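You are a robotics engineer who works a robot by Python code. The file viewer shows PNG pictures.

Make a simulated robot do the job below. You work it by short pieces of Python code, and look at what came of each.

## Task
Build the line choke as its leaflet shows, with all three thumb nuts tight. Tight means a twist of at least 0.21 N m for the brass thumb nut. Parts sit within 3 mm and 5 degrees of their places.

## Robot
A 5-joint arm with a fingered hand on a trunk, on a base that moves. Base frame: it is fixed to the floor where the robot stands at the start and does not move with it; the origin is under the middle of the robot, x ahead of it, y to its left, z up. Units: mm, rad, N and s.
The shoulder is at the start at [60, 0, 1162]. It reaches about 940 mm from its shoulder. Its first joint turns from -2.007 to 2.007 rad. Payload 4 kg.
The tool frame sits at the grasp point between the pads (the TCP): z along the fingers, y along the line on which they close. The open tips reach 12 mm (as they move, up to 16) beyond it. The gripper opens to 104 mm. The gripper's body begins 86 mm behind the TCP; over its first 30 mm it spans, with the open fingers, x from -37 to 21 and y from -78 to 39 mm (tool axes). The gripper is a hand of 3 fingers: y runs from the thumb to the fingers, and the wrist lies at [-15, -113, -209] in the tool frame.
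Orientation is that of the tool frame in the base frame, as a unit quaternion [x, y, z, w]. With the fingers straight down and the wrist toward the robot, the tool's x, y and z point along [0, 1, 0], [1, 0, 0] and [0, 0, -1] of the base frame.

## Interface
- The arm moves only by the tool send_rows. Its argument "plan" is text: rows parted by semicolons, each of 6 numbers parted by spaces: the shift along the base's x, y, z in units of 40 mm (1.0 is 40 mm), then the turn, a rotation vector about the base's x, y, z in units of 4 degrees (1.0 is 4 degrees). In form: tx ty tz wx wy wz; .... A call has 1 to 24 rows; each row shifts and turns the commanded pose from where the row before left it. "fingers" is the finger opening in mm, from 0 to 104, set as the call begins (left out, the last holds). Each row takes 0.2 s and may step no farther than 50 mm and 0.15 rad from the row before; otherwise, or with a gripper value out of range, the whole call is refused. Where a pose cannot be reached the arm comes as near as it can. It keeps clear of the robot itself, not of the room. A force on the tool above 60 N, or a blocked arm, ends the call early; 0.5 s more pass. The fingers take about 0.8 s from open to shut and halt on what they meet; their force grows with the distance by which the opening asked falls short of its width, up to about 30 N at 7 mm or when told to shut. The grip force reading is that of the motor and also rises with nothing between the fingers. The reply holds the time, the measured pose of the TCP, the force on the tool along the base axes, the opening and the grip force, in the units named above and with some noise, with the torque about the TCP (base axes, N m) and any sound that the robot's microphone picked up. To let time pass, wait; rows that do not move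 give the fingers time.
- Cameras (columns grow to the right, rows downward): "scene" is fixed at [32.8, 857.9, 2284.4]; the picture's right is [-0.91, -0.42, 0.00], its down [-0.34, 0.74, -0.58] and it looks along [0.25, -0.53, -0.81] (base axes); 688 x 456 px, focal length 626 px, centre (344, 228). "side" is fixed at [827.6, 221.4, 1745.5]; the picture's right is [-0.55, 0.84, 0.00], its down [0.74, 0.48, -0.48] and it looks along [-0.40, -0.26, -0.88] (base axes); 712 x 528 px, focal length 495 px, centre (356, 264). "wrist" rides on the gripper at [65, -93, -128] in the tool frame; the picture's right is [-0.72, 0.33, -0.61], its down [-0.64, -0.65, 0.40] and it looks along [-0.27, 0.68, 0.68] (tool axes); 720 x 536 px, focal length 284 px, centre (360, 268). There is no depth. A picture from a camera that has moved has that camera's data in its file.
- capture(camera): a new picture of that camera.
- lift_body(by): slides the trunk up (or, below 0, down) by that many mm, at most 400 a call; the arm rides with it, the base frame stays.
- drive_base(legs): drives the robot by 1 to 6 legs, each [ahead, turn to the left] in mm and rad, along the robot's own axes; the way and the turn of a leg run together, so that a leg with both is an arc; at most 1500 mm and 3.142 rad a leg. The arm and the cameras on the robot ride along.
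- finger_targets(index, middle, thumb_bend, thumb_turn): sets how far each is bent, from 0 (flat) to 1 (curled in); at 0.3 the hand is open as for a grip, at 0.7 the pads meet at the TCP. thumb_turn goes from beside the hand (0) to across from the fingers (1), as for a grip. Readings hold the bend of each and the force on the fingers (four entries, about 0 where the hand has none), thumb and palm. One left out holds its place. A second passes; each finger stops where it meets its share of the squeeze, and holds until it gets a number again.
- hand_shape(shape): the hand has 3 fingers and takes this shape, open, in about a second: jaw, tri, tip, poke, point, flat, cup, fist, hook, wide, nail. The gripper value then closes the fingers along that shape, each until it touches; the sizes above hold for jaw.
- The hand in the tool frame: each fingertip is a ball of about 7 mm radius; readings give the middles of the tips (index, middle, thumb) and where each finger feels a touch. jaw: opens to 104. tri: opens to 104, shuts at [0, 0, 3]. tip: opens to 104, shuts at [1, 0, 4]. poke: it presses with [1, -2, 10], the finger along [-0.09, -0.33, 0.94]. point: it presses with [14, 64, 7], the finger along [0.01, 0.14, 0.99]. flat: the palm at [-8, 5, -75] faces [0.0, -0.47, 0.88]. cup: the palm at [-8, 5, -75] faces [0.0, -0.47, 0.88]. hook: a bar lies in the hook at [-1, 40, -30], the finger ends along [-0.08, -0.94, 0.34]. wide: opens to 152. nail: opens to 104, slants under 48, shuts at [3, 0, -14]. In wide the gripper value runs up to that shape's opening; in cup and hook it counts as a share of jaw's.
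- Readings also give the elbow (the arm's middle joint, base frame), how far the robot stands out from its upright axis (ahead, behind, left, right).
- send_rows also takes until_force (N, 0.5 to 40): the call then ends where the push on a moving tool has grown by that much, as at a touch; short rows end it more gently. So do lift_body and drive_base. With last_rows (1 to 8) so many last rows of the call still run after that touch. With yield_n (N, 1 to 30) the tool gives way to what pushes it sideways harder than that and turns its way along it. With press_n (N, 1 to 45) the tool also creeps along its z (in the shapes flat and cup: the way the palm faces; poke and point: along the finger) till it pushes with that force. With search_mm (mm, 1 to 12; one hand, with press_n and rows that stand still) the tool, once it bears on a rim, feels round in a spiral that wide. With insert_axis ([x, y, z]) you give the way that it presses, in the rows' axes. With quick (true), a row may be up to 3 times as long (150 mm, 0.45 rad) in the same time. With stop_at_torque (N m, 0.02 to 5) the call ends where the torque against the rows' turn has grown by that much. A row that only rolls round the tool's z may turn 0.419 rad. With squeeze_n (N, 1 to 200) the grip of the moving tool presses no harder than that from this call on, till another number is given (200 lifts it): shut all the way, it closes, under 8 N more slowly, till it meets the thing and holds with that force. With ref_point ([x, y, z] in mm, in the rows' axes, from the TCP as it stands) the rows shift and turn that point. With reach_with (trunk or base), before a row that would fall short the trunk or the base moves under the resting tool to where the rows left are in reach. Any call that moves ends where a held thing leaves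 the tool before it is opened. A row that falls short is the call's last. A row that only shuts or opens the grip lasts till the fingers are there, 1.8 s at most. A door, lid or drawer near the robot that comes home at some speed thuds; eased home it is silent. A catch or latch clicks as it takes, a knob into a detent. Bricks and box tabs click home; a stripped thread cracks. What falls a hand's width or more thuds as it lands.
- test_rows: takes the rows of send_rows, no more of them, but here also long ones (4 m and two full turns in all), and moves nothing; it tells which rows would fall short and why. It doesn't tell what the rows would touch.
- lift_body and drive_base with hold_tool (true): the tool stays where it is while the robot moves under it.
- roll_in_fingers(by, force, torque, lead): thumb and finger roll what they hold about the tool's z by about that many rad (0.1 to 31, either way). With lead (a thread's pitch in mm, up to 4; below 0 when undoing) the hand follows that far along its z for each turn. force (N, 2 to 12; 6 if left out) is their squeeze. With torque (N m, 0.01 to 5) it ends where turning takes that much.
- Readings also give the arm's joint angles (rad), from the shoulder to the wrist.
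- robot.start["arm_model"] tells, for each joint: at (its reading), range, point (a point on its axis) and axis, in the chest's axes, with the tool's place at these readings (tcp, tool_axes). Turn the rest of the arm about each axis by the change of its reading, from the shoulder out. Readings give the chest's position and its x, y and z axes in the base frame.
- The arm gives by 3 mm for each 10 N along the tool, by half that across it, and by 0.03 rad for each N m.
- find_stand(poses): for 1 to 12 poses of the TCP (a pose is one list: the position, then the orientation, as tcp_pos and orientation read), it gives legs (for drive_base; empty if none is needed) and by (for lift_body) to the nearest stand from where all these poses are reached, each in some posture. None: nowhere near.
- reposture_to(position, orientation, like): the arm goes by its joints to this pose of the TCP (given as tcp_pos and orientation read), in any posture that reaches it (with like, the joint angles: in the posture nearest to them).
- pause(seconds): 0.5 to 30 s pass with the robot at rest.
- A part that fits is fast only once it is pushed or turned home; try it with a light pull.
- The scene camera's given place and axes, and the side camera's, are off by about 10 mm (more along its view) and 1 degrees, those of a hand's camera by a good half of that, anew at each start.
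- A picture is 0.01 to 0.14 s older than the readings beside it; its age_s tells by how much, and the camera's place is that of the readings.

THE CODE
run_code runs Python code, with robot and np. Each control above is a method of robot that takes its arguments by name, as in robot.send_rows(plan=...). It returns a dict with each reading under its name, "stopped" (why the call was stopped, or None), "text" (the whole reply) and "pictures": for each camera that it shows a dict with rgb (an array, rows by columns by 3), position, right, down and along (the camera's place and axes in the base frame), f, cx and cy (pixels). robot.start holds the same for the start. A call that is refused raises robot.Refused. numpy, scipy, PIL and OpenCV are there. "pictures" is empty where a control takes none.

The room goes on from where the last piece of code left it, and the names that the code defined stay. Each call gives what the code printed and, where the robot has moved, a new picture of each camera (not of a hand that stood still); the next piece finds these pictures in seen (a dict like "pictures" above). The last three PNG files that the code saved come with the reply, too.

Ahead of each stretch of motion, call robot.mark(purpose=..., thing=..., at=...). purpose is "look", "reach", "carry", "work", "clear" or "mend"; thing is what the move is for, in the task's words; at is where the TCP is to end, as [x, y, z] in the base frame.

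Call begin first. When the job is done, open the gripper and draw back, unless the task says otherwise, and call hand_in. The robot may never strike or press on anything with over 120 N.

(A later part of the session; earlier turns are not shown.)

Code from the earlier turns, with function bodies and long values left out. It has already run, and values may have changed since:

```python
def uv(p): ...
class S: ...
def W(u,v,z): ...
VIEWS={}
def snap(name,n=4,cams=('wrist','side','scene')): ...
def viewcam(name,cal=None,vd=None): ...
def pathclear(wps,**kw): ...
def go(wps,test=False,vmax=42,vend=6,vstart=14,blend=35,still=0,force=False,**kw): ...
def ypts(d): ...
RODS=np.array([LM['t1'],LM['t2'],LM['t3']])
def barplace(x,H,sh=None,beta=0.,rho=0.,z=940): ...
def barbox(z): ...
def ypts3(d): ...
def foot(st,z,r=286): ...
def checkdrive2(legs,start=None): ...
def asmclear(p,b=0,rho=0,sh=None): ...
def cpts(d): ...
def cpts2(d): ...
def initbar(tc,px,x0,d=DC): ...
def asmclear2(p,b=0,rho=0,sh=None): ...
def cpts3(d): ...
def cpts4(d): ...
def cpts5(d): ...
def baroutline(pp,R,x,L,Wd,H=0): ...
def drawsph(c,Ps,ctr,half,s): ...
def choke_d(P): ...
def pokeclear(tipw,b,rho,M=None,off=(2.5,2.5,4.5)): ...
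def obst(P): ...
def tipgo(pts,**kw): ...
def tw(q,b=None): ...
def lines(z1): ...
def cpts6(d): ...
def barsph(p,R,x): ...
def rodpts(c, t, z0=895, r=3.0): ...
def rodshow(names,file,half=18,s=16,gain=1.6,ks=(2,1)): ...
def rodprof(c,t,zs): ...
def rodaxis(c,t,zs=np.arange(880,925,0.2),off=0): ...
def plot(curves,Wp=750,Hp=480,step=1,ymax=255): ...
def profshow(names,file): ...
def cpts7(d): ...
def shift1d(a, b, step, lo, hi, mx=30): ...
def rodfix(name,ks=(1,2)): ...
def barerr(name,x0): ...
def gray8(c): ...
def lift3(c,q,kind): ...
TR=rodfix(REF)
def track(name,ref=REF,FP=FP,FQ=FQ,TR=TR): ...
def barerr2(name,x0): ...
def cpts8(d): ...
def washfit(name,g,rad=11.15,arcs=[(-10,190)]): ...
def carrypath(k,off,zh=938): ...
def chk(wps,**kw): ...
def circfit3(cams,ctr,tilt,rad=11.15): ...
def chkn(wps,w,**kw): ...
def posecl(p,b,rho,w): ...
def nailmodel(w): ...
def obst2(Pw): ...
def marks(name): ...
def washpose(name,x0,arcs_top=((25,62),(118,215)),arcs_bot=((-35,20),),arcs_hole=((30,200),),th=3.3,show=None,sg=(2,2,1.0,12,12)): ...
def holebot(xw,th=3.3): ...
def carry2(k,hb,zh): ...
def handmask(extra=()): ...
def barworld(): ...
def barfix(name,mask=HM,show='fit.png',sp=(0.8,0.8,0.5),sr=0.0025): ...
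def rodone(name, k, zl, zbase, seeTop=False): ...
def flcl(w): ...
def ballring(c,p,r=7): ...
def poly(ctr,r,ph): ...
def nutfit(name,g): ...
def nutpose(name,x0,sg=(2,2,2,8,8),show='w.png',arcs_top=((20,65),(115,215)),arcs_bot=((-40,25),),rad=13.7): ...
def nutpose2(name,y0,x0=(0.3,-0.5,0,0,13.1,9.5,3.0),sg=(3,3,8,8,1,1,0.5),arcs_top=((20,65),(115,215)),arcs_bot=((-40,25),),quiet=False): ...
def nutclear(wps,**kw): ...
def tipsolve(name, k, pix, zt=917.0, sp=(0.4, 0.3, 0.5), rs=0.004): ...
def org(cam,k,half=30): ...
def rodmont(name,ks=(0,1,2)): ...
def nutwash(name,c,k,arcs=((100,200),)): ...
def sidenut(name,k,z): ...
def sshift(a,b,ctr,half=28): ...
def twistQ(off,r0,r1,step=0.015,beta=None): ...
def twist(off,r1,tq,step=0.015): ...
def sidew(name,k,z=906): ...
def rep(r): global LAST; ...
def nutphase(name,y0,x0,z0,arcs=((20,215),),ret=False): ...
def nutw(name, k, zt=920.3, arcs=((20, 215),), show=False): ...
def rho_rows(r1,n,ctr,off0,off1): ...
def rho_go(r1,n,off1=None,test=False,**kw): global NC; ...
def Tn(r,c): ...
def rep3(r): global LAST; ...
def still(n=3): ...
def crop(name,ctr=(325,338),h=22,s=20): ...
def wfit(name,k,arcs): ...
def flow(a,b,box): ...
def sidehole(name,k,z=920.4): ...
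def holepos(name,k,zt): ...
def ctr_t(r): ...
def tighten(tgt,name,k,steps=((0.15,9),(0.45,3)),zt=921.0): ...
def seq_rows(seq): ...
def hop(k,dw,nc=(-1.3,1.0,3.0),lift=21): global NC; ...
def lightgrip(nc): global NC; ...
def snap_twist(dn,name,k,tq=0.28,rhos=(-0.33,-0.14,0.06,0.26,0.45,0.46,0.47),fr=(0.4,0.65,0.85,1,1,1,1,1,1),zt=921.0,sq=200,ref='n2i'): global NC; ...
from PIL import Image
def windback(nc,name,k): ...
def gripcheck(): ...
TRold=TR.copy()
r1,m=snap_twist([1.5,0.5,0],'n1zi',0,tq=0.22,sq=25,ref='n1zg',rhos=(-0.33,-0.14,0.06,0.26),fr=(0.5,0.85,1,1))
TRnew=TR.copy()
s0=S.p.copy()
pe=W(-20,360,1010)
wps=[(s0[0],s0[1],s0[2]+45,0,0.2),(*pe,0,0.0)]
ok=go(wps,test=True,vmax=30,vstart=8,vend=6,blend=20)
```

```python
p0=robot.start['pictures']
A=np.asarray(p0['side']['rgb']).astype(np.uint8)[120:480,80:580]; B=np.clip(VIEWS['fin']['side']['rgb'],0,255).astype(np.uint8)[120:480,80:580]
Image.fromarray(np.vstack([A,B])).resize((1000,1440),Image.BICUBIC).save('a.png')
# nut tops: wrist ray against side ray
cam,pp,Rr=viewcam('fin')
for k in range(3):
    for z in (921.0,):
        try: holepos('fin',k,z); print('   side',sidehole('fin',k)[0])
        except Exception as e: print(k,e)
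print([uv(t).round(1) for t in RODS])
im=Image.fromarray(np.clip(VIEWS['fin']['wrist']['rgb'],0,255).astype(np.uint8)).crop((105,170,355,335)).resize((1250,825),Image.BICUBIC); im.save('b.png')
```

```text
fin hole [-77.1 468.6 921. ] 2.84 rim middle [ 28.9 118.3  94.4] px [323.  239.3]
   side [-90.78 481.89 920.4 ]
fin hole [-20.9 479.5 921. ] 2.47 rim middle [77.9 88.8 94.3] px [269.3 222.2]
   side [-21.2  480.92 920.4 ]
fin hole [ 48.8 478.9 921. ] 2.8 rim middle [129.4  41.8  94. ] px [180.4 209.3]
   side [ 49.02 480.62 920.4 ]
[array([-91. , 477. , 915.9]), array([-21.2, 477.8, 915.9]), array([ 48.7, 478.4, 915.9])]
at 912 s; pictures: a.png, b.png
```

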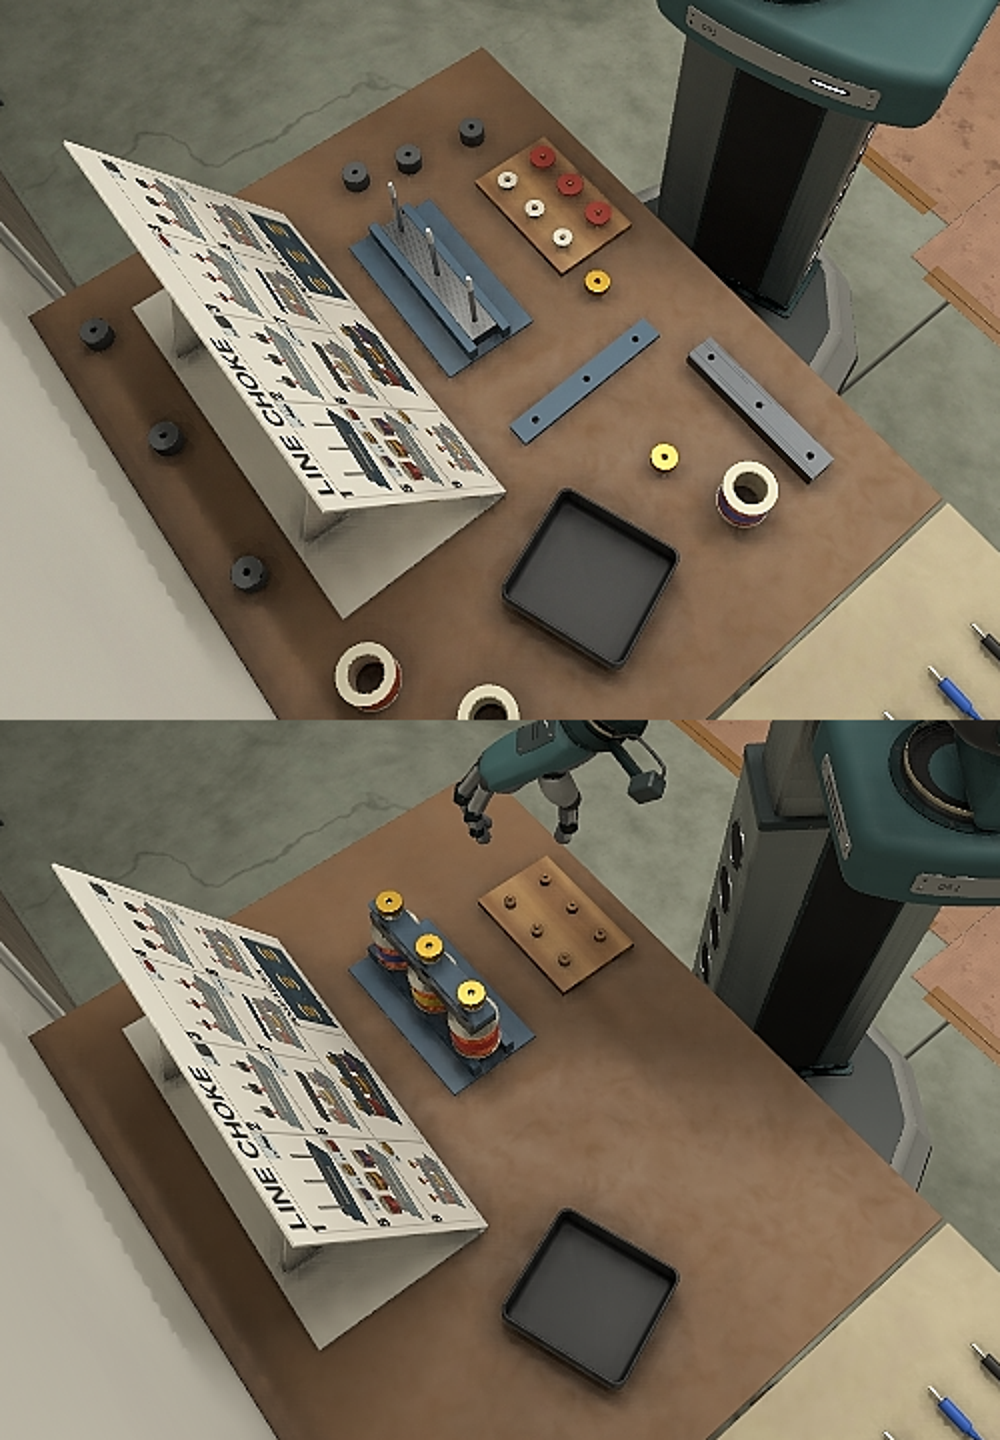

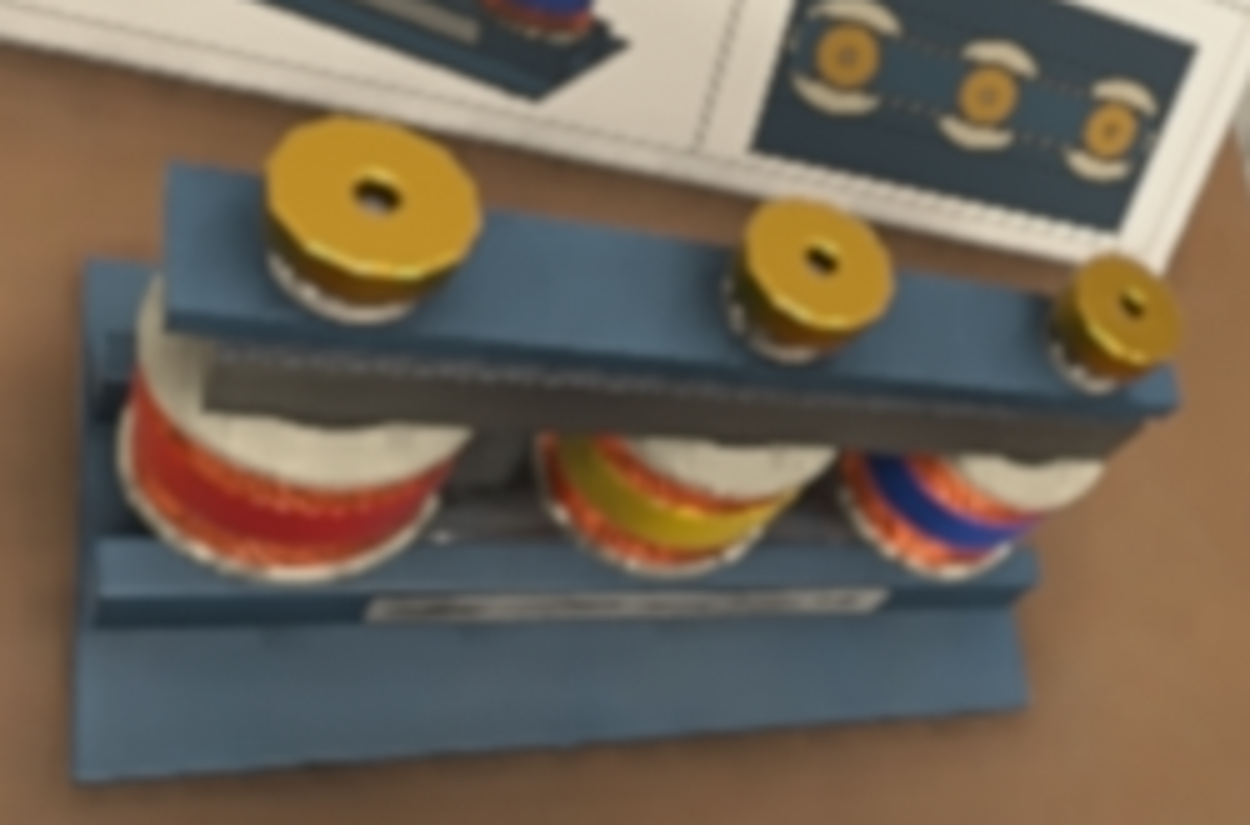

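Request:
hand_in()

```text
Handed in.
```

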